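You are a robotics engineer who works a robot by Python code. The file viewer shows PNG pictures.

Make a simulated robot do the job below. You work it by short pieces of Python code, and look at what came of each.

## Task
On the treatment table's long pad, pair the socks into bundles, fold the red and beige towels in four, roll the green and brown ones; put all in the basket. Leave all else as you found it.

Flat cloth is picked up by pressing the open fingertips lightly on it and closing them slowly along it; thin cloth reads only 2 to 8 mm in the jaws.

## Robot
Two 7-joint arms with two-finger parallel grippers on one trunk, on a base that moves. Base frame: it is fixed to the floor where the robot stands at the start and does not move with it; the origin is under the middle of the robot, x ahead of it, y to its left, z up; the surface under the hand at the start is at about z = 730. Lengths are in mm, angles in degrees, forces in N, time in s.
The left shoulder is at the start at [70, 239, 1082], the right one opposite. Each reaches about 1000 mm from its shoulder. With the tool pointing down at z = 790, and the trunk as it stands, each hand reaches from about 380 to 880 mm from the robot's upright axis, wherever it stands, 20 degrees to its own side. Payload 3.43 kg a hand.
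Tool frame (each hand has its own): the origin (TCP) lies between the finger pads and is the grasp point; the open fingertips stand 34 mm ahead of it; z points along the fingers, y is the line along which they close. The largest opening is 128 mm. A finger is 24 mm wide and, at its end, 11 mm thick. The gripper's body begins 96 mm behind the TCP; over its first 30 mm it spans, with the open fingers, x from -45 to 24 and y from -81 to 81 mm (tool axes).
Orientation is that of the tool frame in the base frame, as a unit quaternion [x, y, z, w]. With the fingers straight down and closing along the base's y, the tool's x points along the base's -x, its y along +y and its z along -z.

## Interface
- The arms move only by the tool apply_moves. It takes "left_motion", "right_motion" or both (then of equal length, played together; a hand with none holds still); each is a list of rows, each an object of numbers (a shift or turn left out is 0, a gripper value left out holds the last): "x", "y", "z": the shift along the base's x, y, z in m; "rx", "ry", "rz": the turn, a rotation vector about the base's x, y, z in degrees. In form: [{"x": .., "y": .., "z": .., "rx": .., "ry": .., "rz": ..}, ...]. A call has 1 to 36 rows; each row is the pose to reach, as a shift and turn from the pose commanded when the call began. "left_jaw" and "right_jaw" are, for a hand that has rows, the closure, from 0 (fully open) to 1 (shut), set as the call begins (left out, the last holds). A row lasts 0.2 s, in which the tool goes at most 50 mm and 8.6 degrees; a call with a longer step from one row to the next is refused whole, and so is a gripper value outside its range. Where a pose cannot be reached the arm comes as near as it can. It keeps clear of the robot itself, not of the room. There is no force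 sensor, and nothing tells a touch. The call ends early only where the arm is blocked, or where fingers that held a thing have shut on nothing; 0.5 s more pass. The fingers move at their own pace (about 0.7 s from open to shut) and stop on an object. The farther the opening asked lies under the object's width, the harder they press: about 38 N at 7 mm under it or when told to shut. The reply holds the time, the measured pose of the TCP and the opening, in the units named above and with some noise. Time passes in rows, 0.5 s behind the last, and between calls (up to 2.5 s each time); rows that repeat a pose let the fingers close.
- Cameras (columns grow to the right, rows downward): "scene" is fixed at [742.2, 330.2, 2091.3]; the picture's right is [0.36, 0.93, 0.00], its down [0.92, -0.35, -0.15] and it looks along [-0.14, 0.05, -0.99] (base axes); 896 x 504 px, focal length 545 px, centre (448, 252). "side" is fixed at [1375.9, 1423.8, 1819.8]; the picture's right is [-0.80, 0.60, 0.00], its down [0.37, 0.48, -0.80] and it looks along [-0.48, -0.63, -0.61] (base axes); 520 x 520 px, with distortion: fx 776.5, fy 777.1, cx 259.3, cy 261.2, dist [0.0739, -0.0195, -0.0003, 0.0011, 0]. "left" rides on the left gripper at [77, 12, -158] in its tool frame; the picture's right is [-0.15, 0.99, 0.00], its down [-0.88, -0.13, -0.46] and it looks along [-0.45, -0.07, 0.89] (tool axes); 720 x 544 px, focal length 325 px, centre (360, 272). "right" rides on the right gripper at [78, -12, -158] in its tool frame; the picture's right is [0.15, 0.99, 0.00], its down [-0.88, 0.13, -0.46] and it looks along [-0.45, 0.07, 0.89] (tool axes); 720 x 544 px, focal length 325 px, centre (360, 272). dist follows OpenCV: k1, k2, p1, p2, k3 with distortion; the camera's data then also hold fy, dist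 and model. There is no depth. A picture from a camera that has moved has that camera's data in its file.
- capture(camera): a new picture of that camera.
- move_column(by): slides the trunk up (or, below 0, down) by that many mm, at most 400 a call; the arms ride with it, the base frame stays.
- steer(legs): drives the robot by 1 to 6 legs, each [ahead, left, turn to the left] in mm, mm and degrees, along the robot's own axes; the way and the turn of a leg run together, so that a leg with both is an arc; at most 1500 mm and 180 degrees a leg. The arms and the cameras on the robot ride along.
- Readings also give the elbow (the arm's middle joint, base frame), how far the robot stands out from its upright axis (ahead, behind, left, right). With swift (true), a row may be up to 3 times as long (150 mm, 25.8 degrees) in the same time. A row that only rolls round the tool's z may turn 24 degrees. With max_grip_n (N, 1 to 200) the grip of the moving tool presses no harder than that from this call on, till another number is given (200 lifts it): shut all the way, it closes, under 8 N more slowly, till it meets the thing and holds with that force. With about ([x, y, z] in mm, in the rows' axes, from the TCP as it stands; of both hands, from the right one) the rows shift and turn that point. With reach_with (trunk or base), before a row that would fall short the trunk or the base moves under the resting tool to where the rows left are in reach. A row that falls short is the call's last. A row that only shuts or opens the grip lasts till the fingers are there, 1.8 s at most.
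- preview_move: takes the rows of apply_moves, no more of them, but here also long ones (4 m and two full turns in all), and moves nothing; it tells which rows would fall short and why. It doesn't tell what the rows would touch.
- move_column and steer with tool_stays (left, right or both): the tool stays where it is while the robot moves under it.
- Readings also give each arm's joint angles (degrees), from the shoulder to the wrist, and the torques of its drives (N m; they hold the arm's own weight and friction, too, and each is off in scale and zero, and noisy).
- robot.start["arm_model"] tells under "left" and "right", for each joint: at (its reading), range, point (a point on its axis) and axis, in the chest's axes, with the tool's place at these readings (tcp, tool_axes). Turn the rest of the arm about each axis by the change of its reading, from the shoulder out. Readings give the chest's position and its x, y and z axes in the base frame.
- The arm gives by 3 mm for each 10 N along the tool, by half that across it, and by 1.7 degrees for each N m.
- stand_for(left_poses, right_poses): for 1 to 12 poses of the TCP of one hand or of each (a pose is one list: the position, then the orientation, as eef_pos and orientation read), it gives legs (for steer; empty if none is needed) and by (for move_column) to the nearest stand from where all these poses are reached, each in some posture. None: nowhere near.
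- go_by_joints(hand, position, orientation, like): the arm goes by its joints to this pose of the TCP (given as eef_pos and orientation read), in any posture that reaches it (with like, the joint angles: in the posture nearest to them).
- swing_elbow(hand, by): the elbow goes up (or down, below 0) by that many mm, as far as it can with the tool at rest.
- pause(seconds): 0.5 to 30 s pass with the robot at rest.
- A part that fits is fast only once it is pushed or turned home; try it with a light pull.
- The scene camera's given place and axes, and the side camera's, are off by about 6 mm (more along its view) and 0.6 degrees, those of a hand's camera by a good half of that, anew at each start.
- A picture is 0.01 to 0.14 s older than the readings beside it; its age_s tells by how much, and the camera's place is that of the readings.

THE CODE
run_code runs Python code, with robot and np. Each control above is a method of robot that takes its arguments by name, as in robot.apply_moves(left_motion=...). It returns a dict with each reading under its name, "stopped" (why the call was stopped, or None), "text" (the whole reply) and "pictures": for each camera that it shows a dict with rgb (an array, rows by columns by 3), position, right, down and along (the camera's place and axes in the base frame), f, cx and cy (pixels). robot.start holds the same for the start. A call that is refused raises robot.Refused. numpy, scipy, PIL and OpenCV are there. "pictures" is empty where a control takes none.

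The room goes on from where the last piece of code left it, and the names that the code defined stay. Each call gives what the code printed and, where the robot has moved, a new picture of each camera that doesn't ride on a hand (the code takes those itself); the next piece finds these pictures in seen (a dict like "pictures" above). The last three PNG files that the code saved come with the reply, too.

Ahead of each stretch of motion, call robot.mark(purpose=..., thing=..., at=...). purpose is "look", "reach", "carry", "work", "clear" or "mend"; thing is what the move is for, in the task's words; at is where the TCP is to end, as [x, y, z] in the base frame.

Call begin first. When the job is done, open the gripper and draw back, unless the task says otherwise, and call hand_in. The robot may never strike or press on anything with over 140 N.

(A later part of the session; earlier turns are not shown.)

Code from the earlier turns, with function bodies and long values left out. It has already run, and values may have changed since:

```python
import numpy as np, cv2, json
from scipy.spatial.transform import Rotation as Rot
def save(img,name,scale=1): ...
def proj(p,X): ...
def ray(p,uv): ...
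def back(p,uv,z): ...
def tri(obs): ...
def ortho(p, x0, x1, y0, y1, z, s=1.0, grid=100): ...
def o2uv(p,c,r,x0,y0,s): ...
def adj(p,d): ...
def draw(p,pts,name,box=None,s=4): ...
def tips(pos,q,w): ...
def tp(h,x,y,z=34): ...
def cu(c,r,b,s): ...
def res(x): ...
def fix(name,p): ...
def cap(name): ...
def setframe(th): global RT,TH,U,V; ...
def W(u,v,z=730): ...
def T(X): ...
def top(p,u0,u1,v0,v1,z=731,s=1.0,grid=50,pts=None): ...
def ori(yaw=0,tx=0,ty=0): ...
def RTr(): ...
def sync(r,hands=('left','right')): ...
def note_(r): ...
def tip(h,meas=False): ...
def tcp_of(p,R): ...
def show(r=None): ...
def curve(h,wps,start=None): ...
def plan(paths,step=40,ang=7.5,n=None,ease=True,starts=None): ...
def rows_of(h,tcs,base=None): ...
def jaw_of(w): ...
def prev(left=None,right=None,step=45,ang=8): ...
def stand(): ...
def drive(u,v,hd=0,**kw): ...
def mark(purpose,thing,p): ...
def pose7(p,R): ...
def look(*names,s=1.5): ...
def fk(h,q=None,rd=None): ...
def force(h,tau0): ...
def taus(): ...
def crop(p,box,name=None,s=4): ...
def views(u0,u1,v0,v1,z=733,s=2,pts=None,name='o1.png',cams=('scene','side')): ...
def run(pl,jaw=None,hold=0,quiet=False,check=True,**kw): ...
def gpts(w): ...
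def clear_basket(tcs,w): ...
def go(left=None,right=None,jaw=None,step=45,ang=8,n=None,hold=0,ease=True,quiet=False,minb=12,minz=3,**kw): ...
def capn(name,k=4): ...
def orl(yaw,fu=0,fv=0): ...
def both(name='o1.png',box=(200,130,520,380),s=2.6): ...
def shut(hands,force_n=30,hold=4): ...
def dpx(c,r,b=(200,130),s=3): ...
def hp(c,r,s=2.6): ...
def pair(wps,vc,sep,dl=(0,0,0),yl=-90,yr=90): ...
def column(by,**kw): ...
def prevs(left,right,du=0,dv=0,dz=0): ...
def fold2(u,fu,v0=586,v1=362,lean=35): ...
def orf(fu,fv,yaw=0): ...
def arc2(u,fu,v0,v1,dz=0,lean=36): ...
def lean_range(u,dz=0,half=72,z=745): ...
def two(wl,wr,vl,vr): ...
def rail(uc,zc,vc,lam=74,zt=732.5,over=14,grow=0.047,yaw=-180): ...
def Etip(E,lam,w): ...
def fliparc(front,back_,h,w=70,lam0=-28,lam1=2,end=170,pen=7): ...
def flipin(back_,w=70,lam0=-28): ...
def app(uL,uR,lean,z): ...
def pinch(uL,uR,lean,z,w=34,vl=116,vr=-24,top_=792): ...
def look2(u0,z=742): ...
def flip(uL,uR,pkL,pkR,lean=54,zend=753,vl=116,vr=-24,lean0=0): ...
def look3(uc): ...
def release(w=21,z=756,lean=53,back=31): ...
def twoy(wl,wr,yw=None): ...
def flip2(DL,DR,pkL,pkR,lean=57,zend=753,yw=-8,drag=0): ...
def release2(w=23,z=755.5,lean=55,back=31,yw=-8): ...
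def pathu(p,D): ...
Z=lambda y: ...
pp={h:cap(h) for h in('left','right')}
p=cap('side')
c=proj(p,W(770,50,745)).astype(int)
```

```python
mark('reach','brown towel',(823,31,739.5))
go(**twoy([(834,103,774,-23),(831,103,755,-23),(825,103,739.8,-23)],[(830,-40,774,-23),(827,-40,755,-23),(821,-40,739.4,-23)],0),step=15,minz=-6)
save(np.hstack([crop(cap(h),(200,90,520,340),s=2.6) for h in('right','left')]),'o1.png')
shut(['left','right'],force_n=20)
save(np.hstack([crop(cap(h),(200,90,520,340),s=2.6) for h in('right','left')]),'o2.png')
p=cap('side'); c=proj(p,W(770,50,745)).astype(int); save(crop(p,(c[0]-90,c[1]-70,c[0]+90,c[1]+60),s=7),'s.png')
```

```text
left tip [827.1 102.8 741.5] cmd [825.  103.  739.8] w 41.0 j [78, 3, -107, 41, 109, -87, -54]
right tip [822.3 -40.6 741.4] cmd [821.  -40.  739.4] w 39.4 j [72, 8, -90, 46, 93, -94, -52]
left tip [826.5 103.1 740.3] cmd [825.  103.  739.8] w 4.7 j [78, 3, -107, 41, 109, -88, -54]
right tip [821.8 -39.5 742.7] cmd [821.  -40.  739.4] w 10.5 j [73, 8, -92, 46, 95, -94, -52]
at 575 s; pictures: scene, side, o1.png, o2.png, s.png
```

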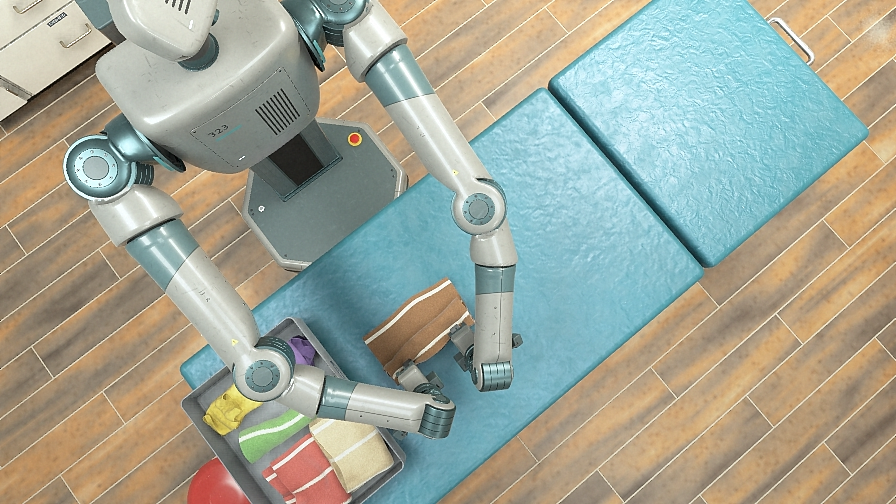

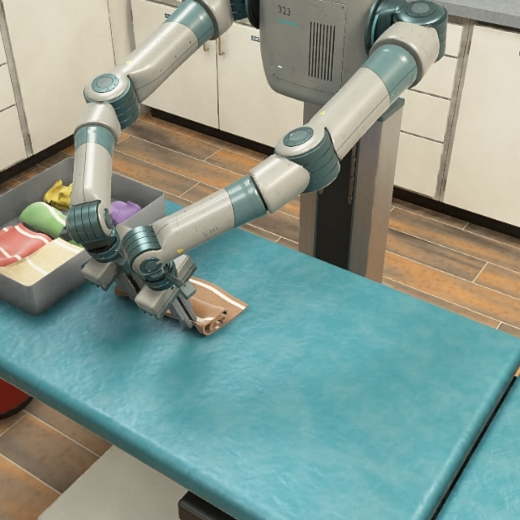

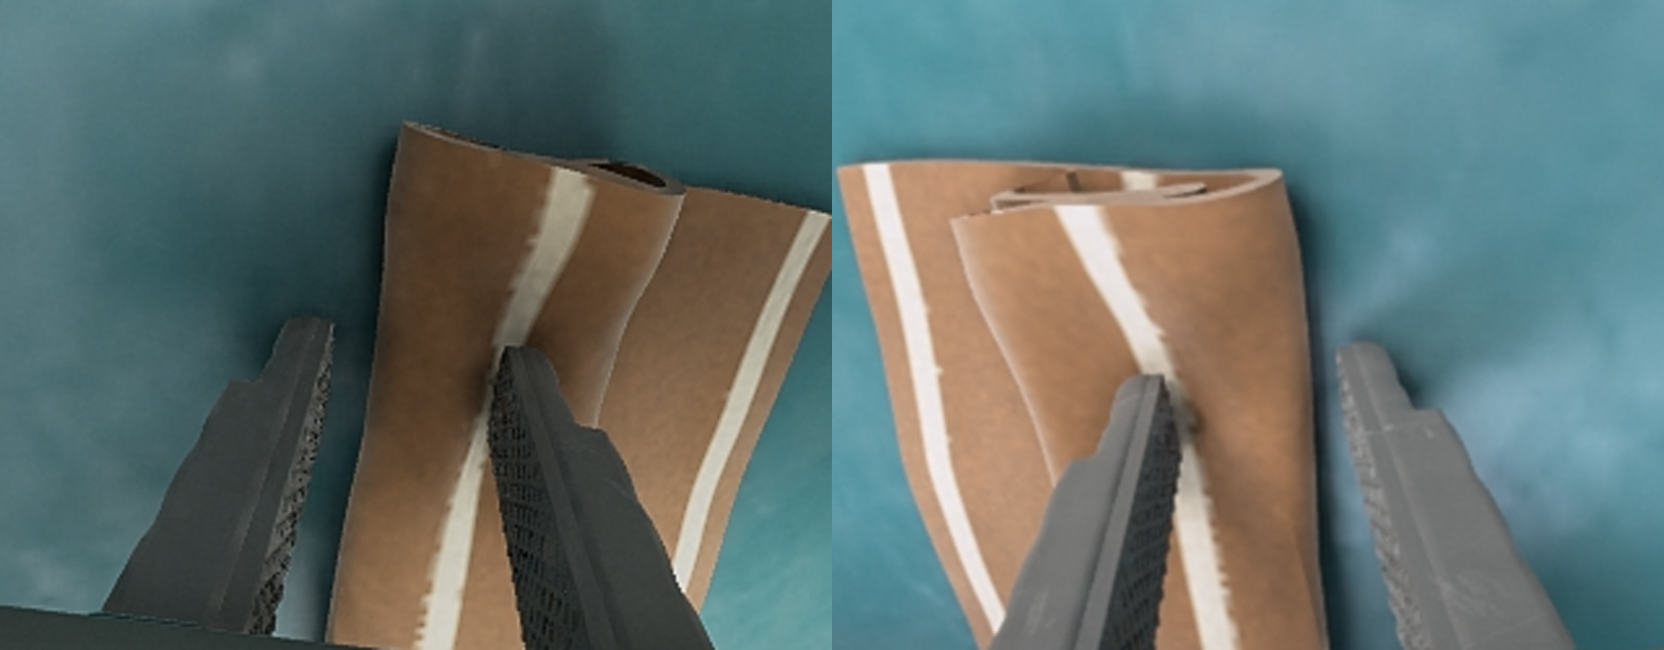

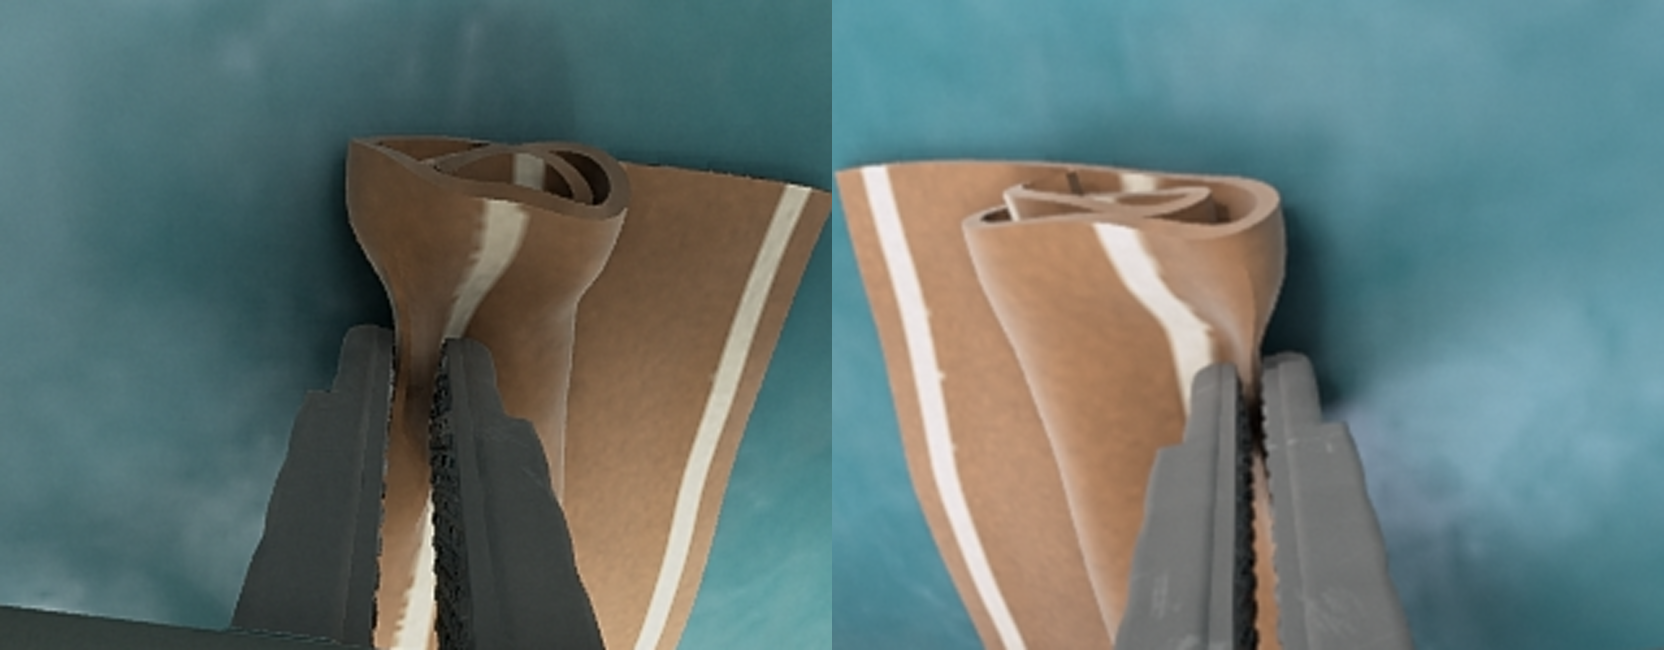

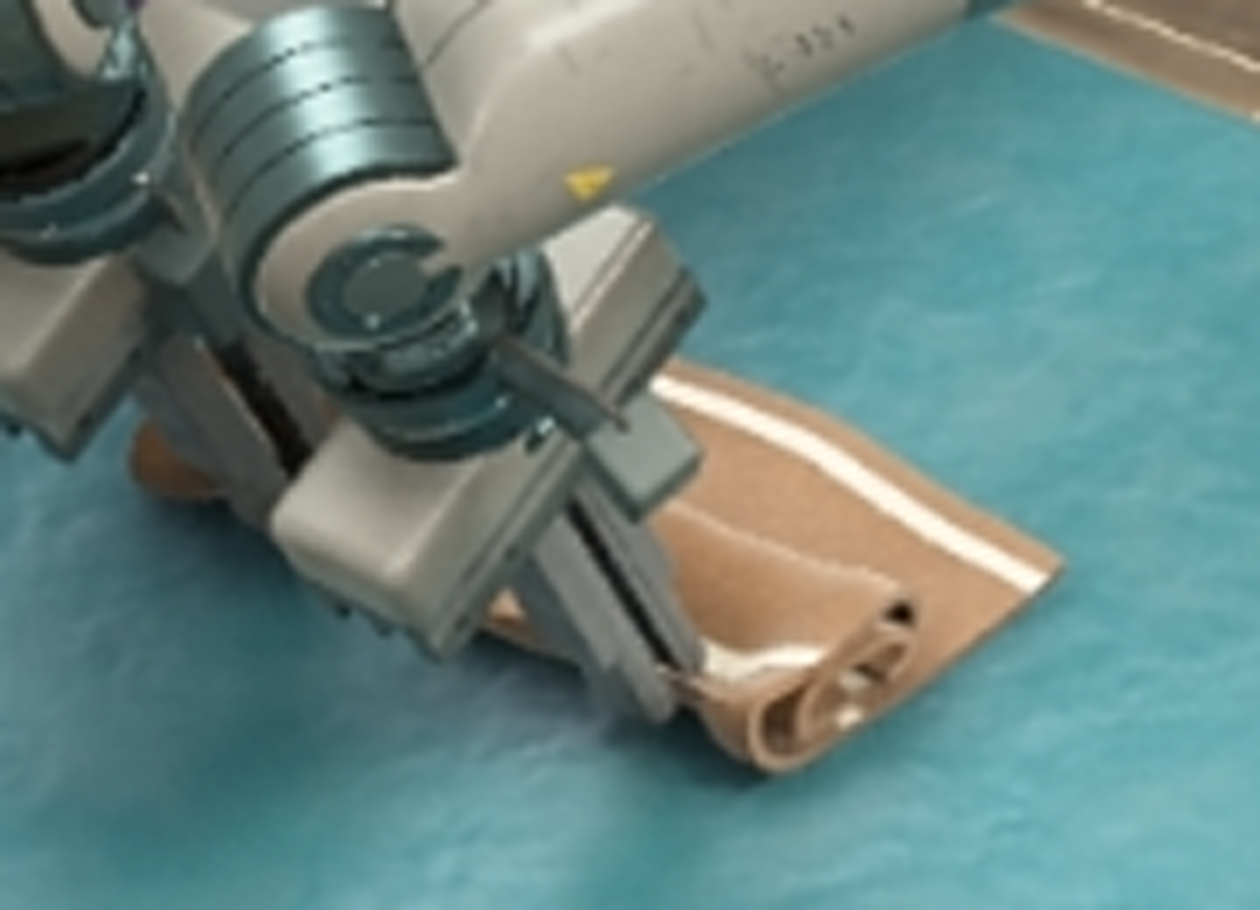

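```python
def avg(c,n=6):
    ps=[cap(c) for _ in range(n)]
    p=dict(ps[0]); p['rgb']=np.mean([q['rgb'].astype(float) for q in ps],0).round().astype(np.uint8); return p
p=avg('side',8); c=proj(p,W(795,155,745)).astype(int); save(crop(p,(c[0]-32,c[1]-28,c[0]+32,c[1]+24),s=18),'s.png')
pl=avg('left',3); pr=avg('right',3)
save(np.vstack([crop(pl,(240,140,390,195),s=10),crop(pr,(320,130,470,185),s=10)]),'o2.png')
```

```text
at 575 s; pictures: s.png, o2.png
```

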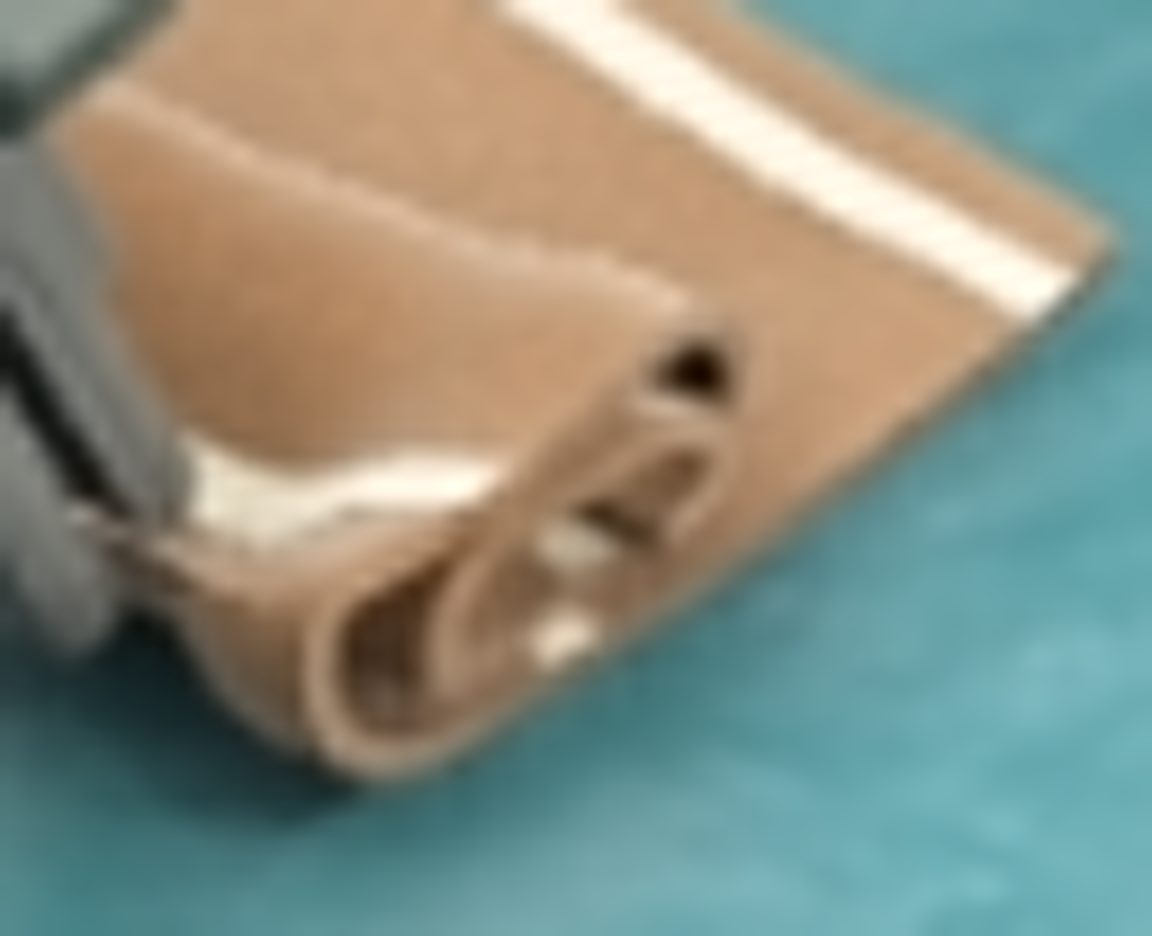

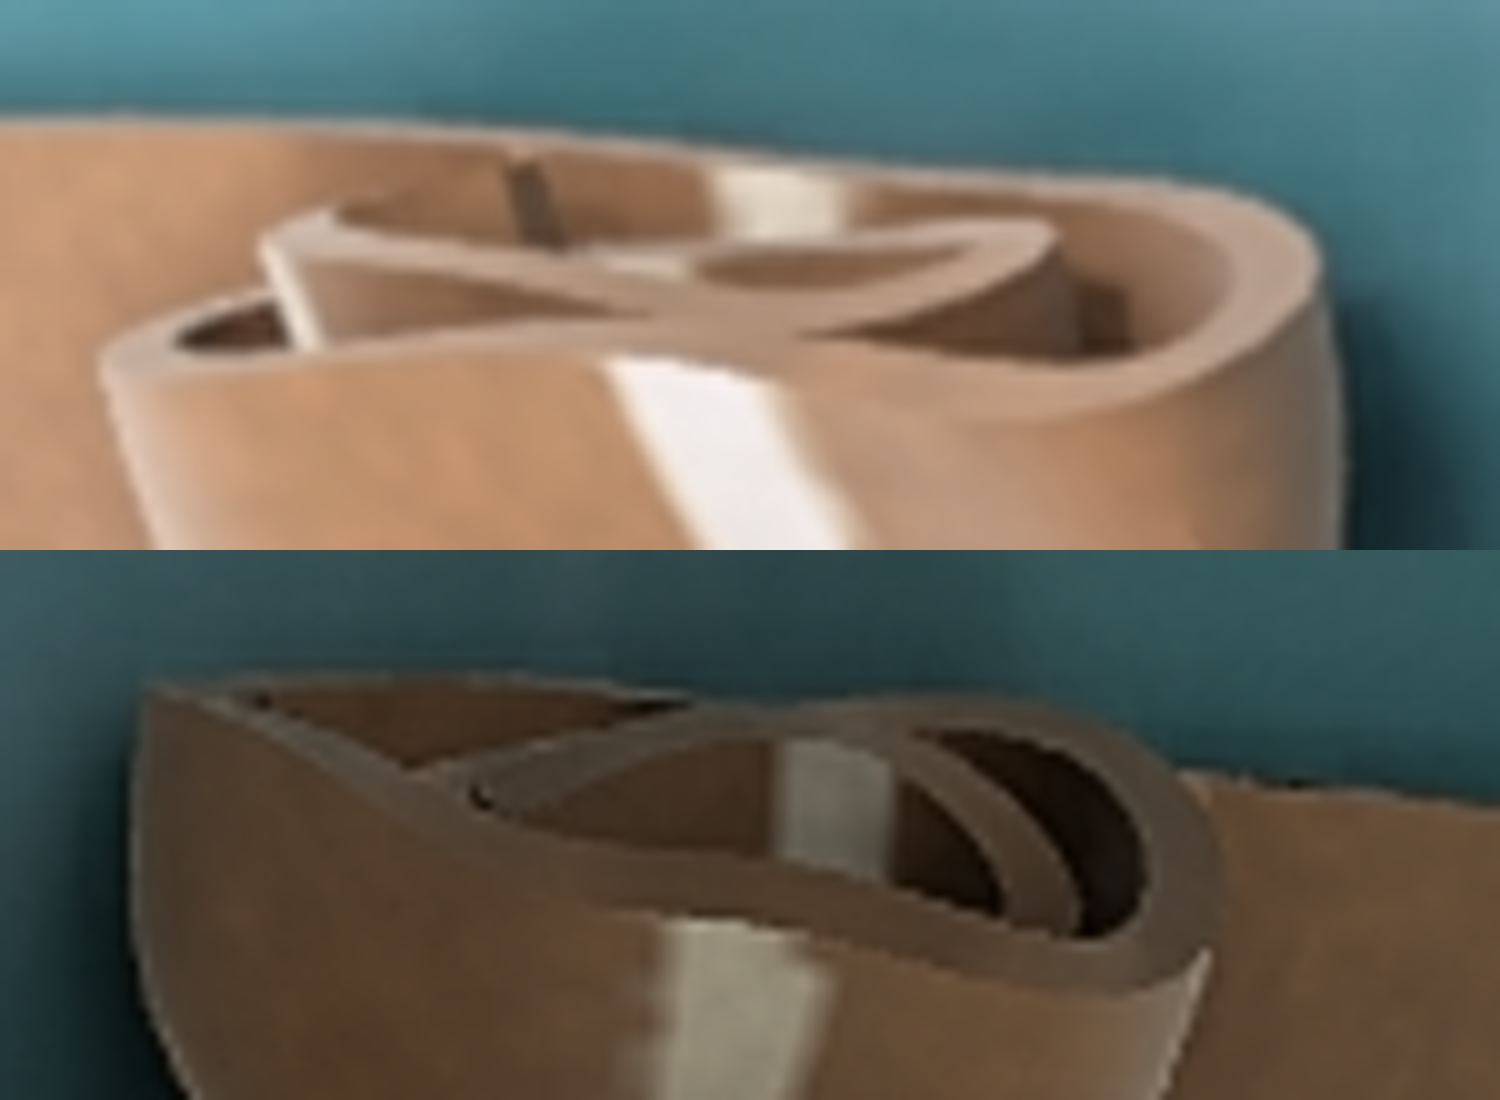

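```python
mark('mend','brown towel',(814,103,740))
go(left=[((822,103,745),orl(-90,-23)),((817,103,745),orl(-90,-23)),((814.5,103,740),orl(-90,-23))],step=5,jaw={'left':45},minz=-6)
save(np.hstack([crop(cap(h),(200,90,520,340),s=2.6) for h in('right','left')]),'o1.png')
p=cap('side'); c=proj(p,W(770,50,745)).astype(int); save(crop(p,(c[0]-90,c[1]-70,c[0]+90,c[1]+60),s=7),'s.png')
```

```text
left tip [816.3 103.6 742.1] cmd [814.5 103.  740. ] w 44.9 j [78, 6, -107, 47, 109, -86, -51]
right tip [822.  -39.7 742.8] cmd [821.  -40.  739.4] w 10.5 j [73, 8, -92, 45, 95, -94, -53]
at 576 s; pictures: scene, side, o1.png, s.png
```

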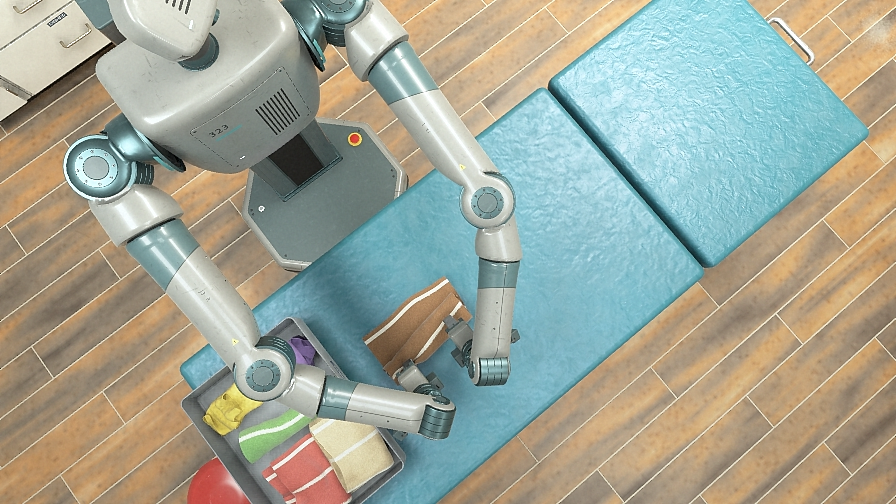

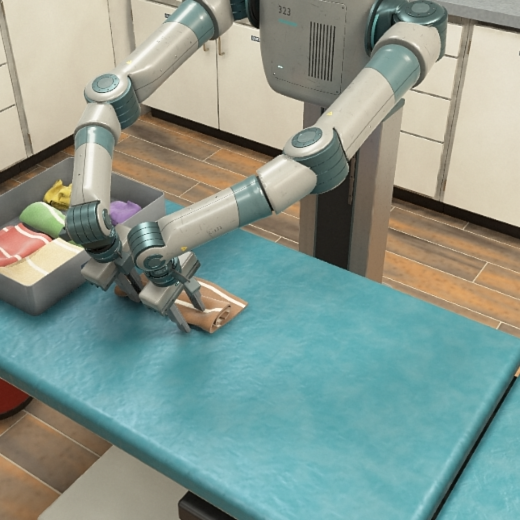

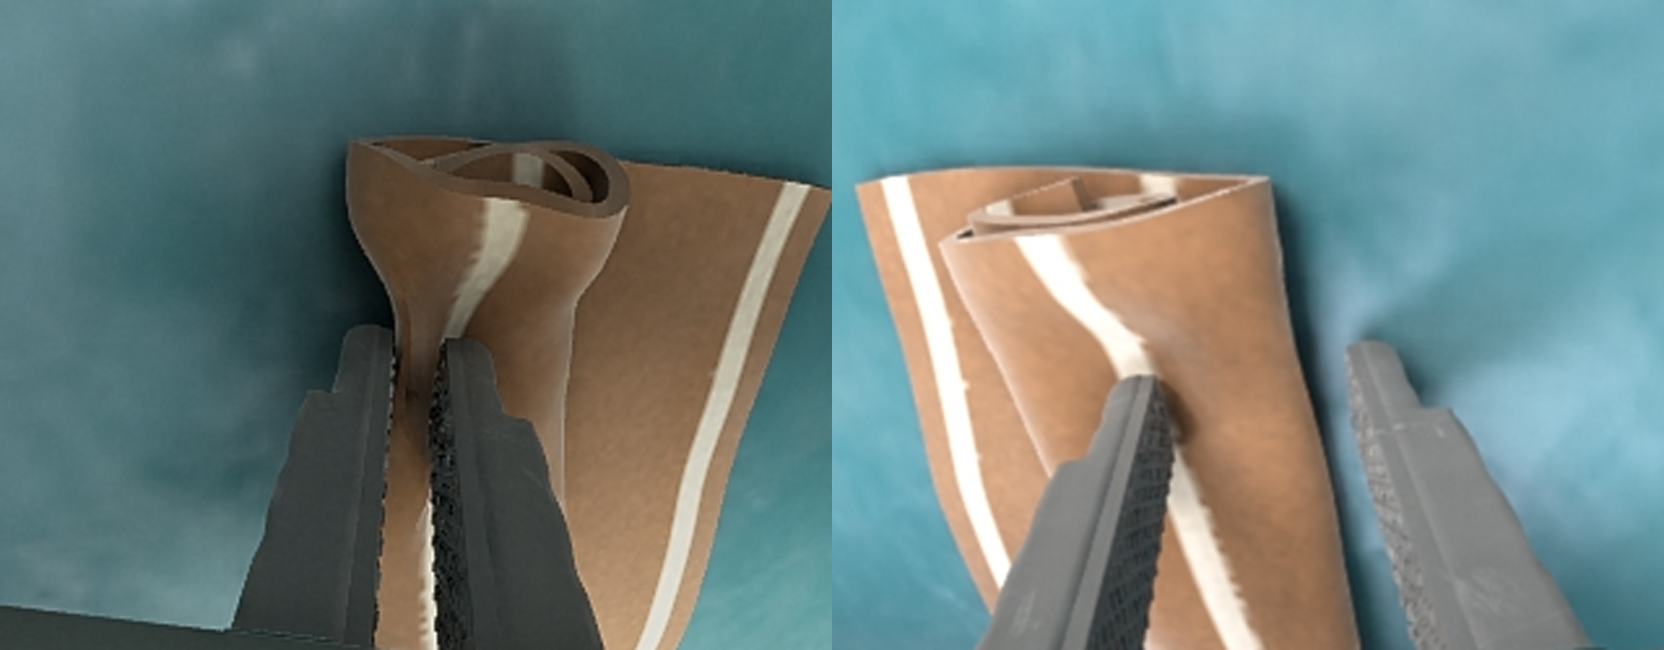

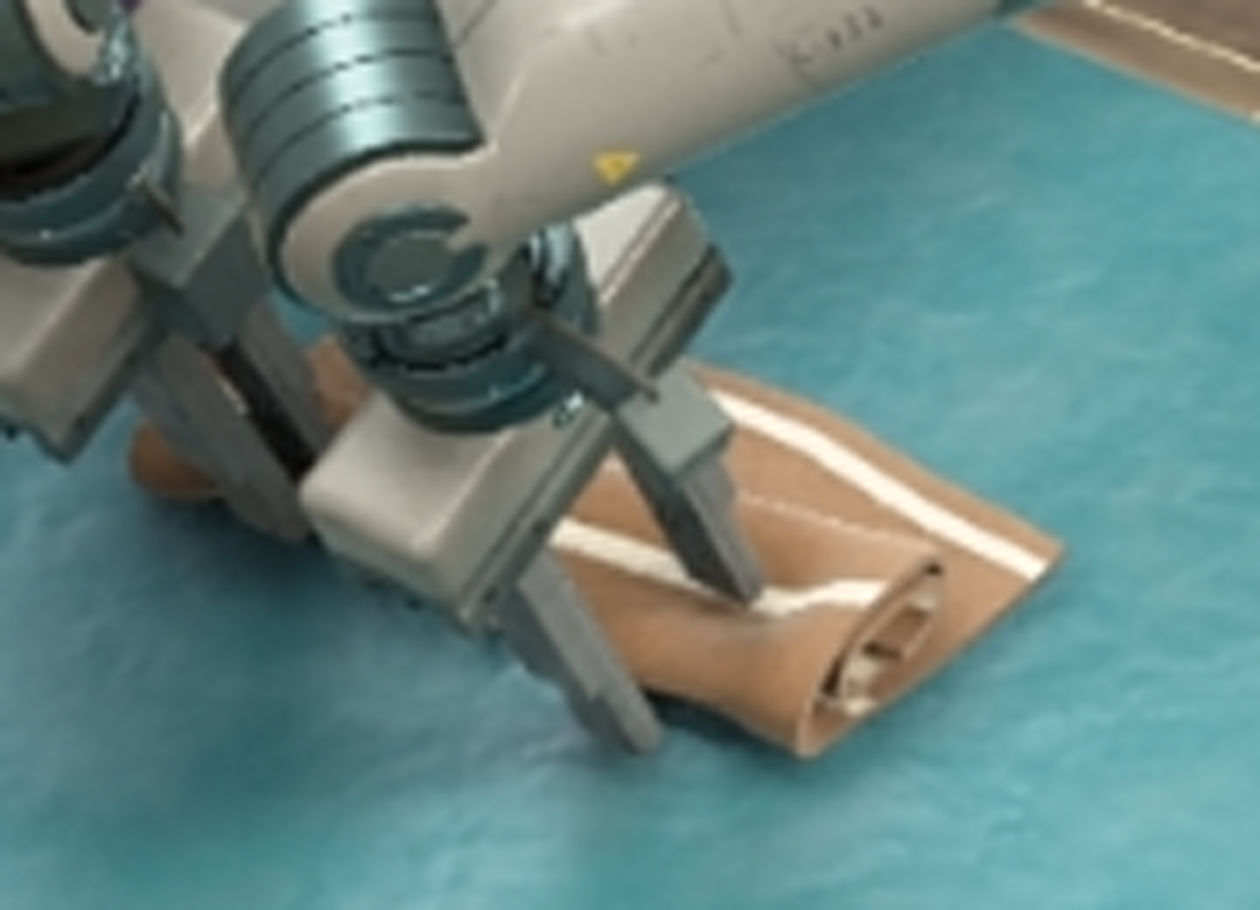

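```python
mark('mend','brown towel',(816,105,768))
go(left=[((819,103,755),orl(-90,-22)),((817,105,768),orl(-90,-20))],step=10,jaw={'left':52},minz=-6)
pp={h:cap(h) for h in('left','right')}
save(np.hstack([top(pp['right'],680,860,-130,50,746,5,25),top(pp['left'],680,860,20,200,746,5,25)]),'o1.png')
save(np.hstack([crop(pp[h],(200,90,520,340),s=2.6) for h in('right','left')]),'o2.png')
p=avg('side',4); c=proj(p,W(795,155,745)).astype(int); save(crop(p,(c[0]-42,c[1]-32,c[0]+32,c[1]+24),s=15),'s.png')
```

```text
left tip [817.8 105.  768.2] cmd [817. 105. 768.] w 51.9 j [81, 9, -106, 55, 107, -84, -46]
right tip [822.  -39.8 742.7] cmd [821.  -40.  739.4] w 10.5 j [73, 8, -92, 45, 95, -94, -53]
at 577 s; pictures: scene, side, o1.png, o2.png, s.png
```

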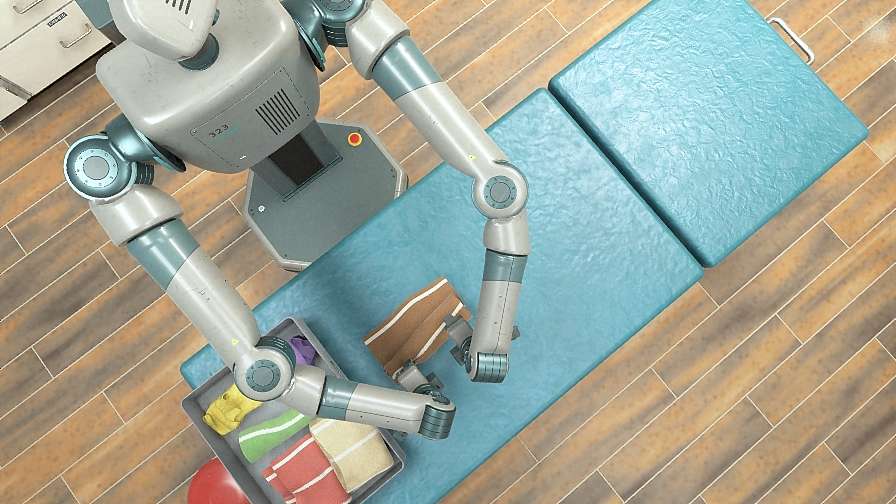

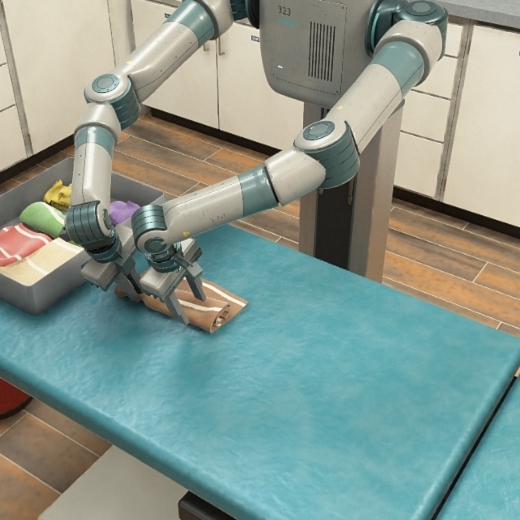

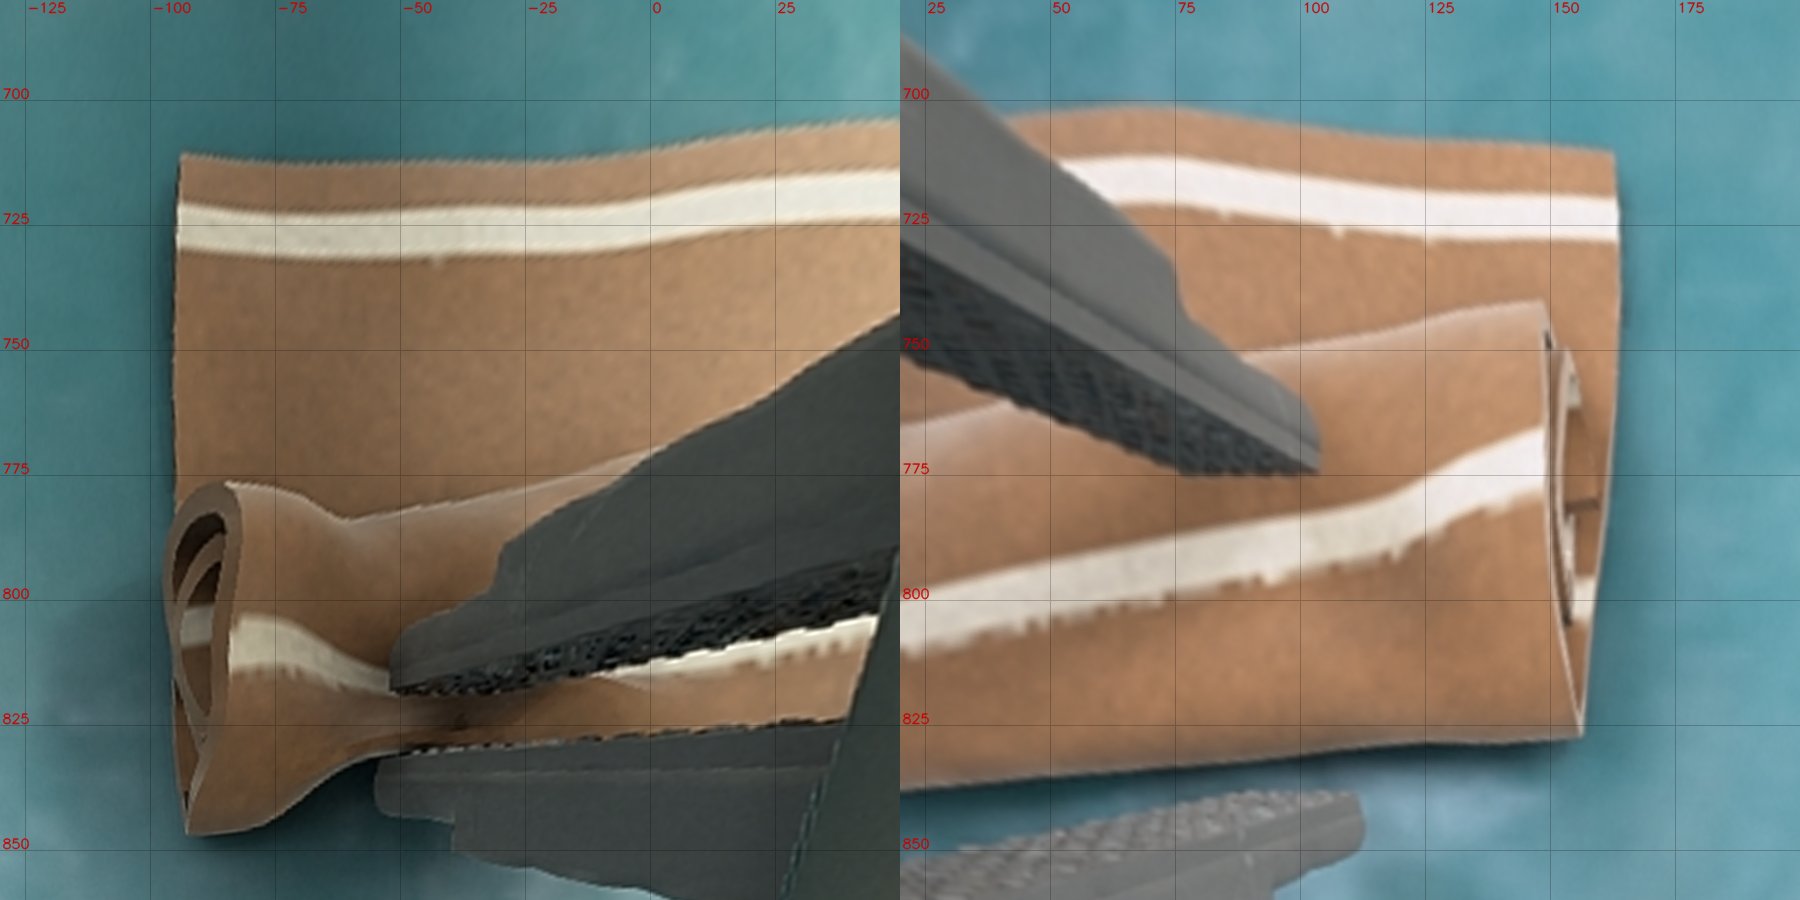

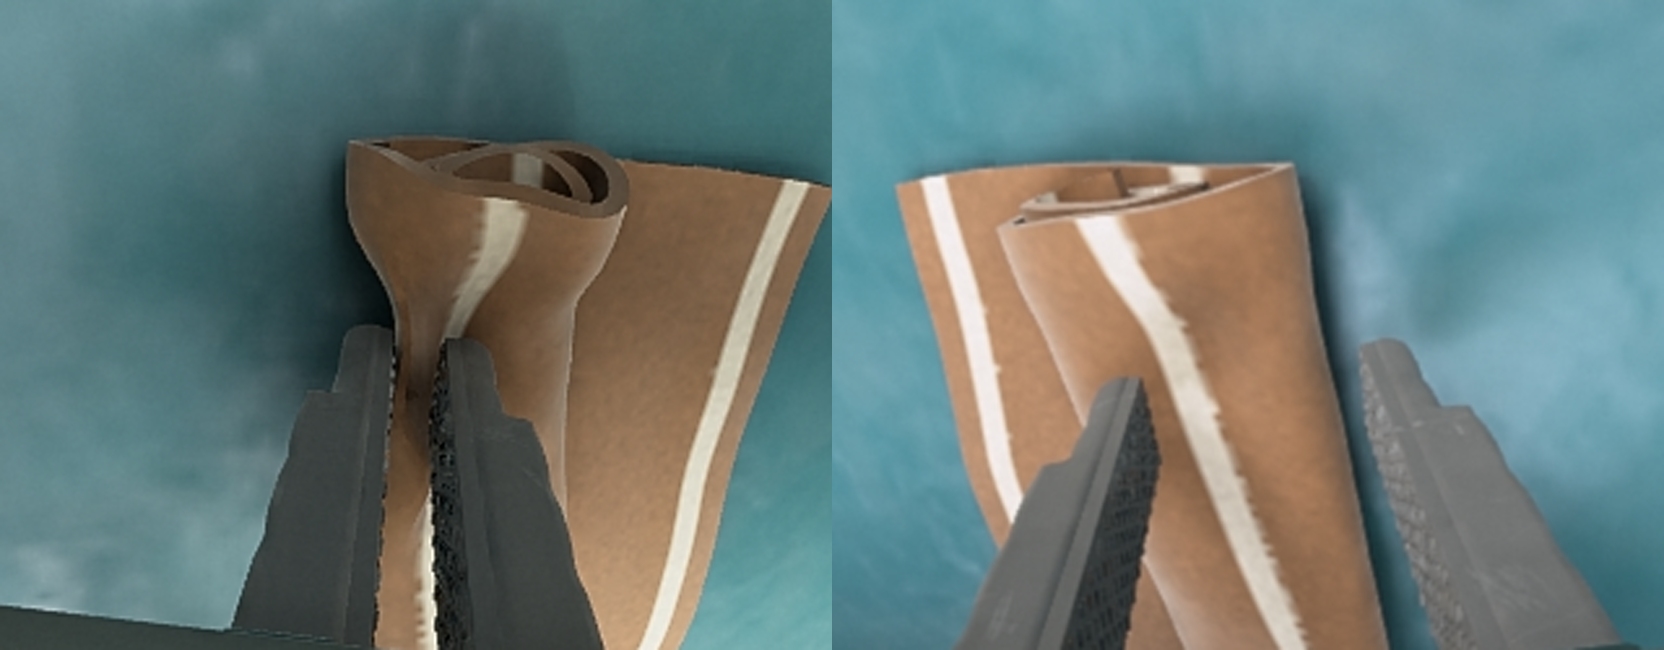

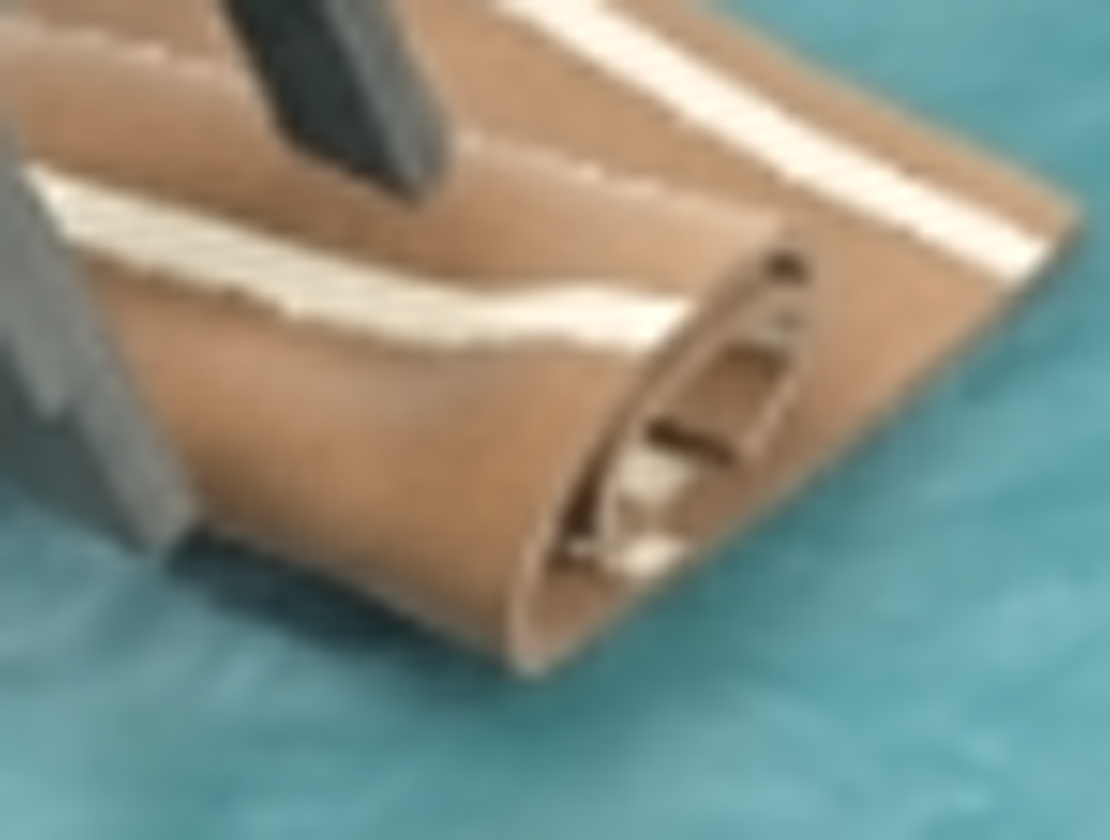

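```python
mark('mend','brown towel',(805,106,740))
go(left=[((809,106,760),orl(-90,-19)),((806,106,748),orl(-90,-19)),((804.5,106,740),orl(-90,-19))],step=8,jaw={'left':56},minz=-6)
save(np.hstack([crop(cap(h),(200,90,520,340),s=2.6) for h in('right','left')]),'o0.png')
shut(['left'],force_n=20)
pp={h:cap(h) for h in('left','right')}
save(np.hstack([top(pp['right'],680,860,-130,50,750,5,25),top(pp['left'],680,860,20,200,750,5,25)]),'o1.png')
save(np.hstack([crop(pp[h],(200,90,520,340),s=2.6) for h in('right','left')]),'o2.png')
p=avg('side',4); c=proj(p,W(795,155,745)).astype(int); save(crop(p,(c[0]-42,c[1]-32,c[0]+32,c[1]+24),s=15),'s.png')
```

```text
left tip [805.1 106.4 741.9] cmd [804.5 106.  740. ] w 55.8 j [80, 10, -108, 58, 106, -80, -44]
right tip [821.8 -39.8 742.9] cmd [821.  -40.  739.4] w 10.5 j [73, 8, -92, 45, 95, -94, -53]
left tip [805.2 106.2 743. ] cmd [804.5 106.  740. ] w 8.6 j [80, 10, -108, 58, 106, -81, -44]
right tip [821.8 -39.8 742.8] cmd [821.  -40.  739.4] w 10.5 j [73, 8, -92, 45, 95, -94, -53]
at 582 s; pictures: scene, side, o1.png, o2.png, s.png
```

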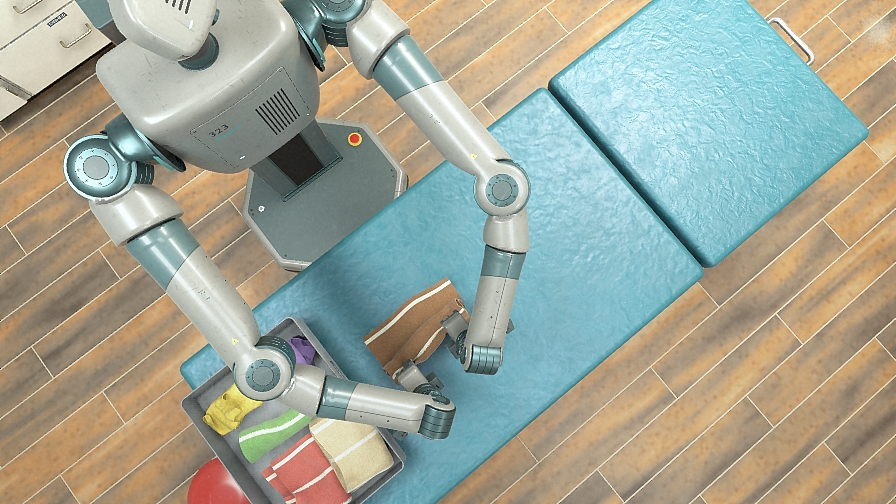

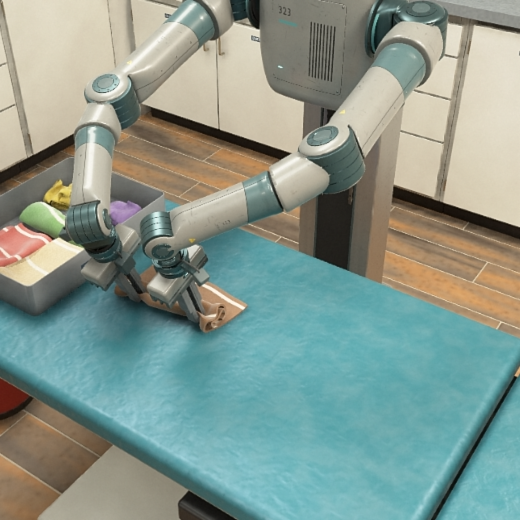

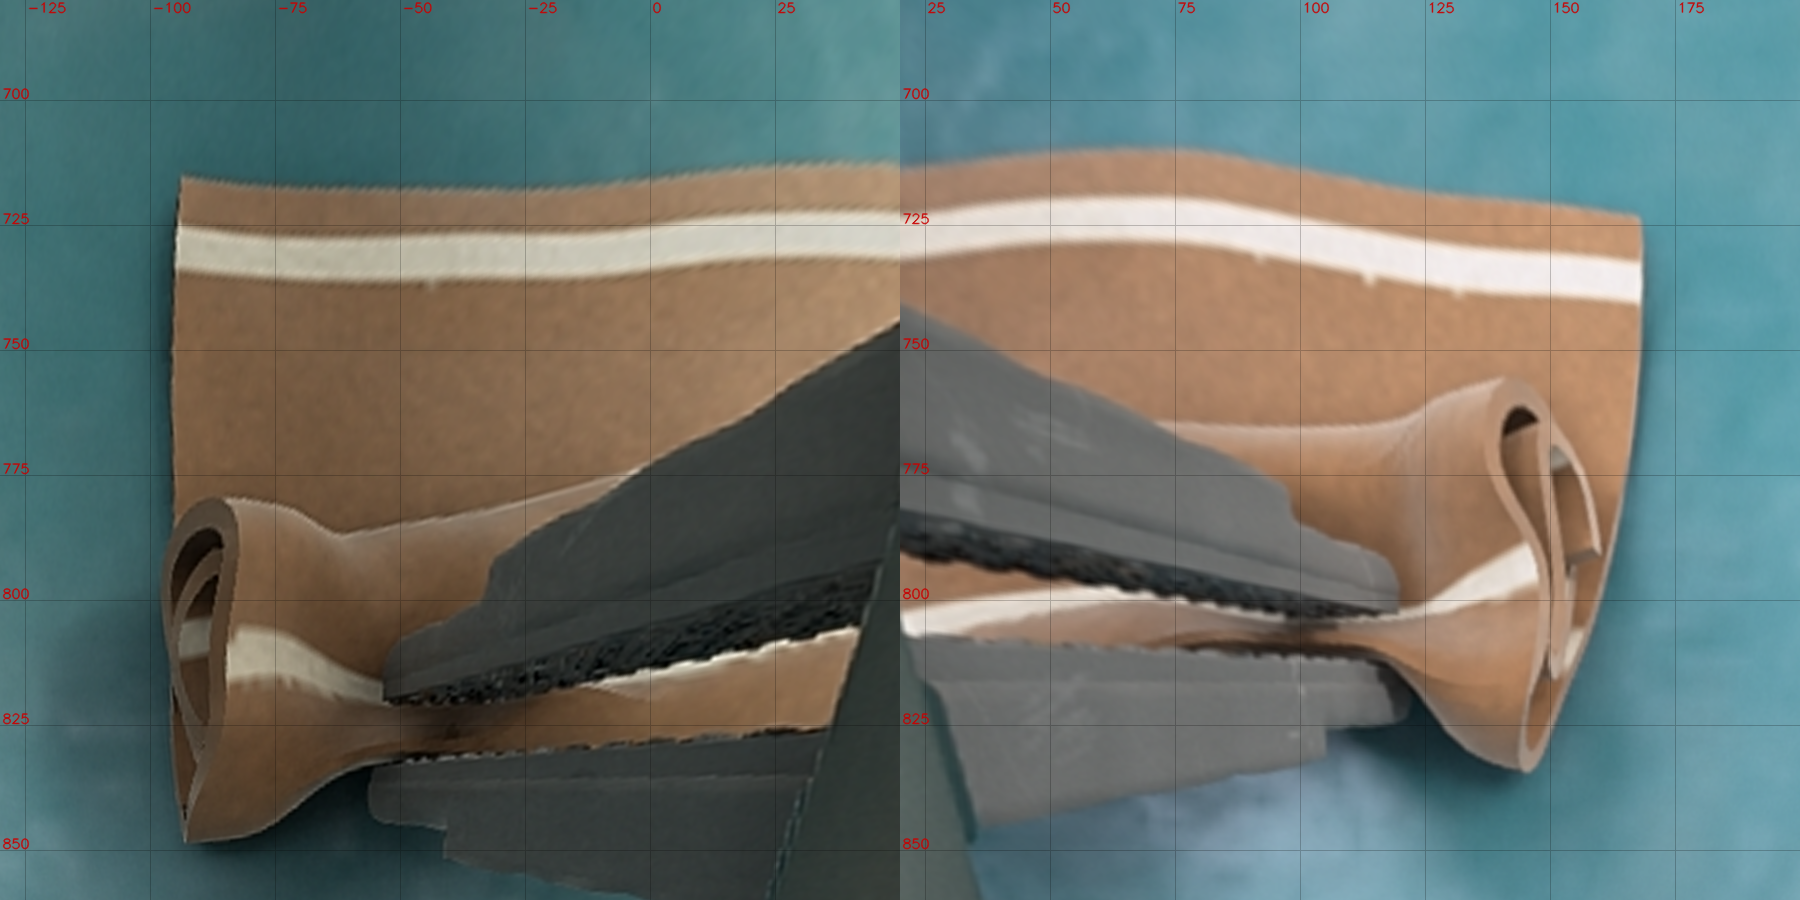

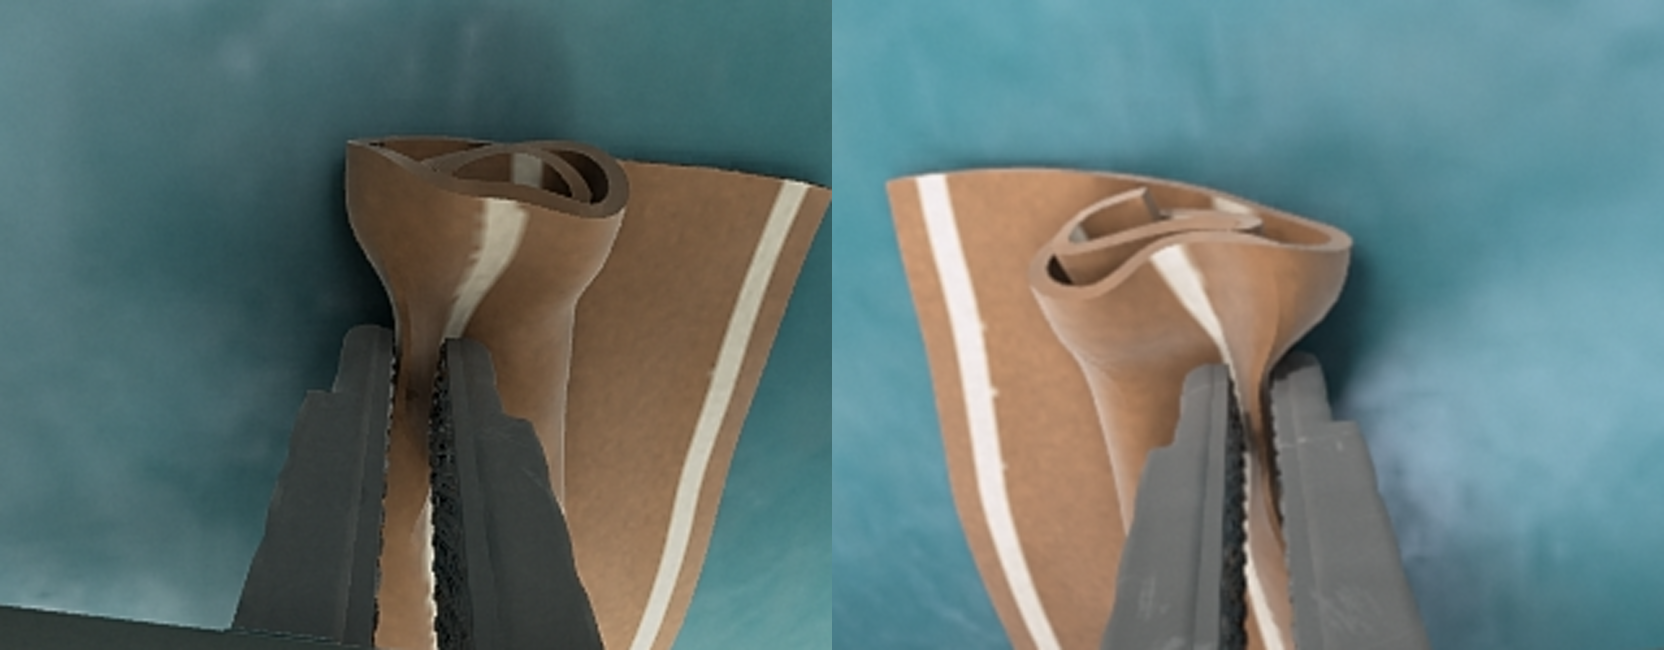

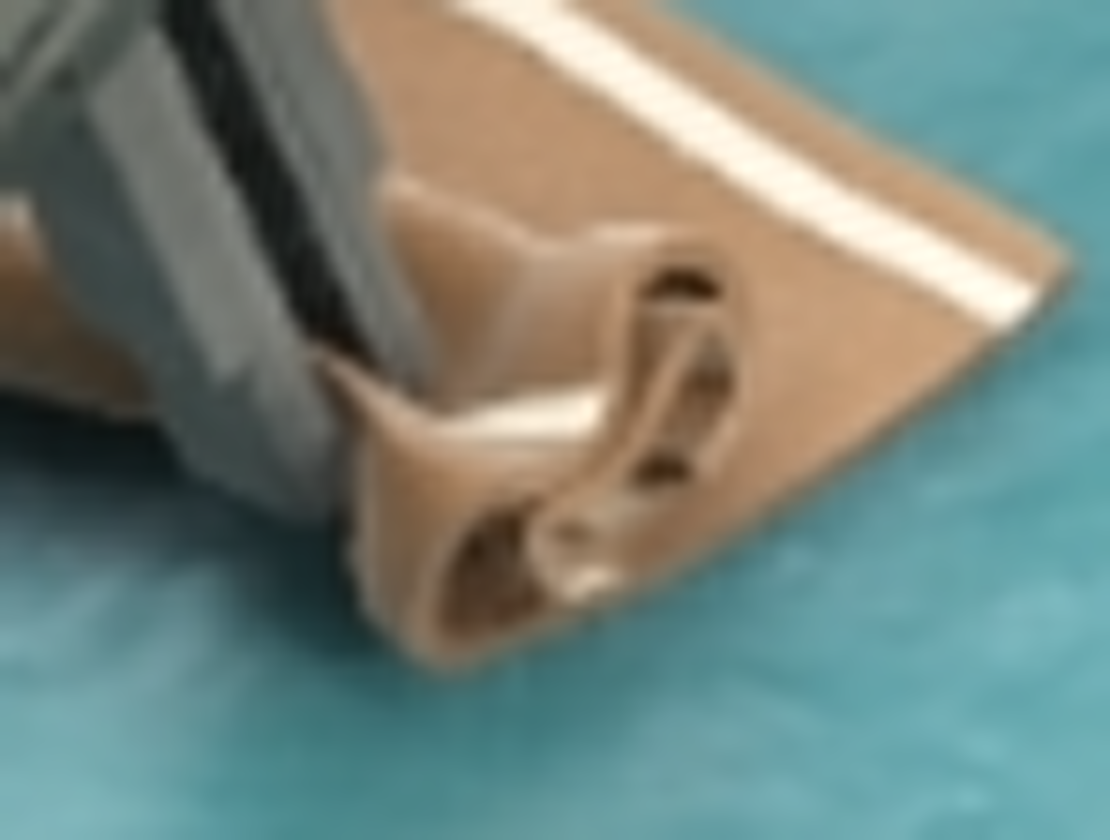

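```python
flip2(86,88,779,778,lean=55,zend=753,yw=0,drag=0)
look3(750)
```

```text
left tip [719.9 106.2 753.3] cmd [719.2 106.2 753. ] w 7.0 j [72, 15, -129, 123, 4, -101, 38]
right tip [733.9 -40.9 752.5] cmd [733.8 -39.8 753. ] w 8.2 j [62, 26, -115, 123, -5, -96, 22]
at 585 s; pictures: scene, side, o2.png, o1.png, s.png
```

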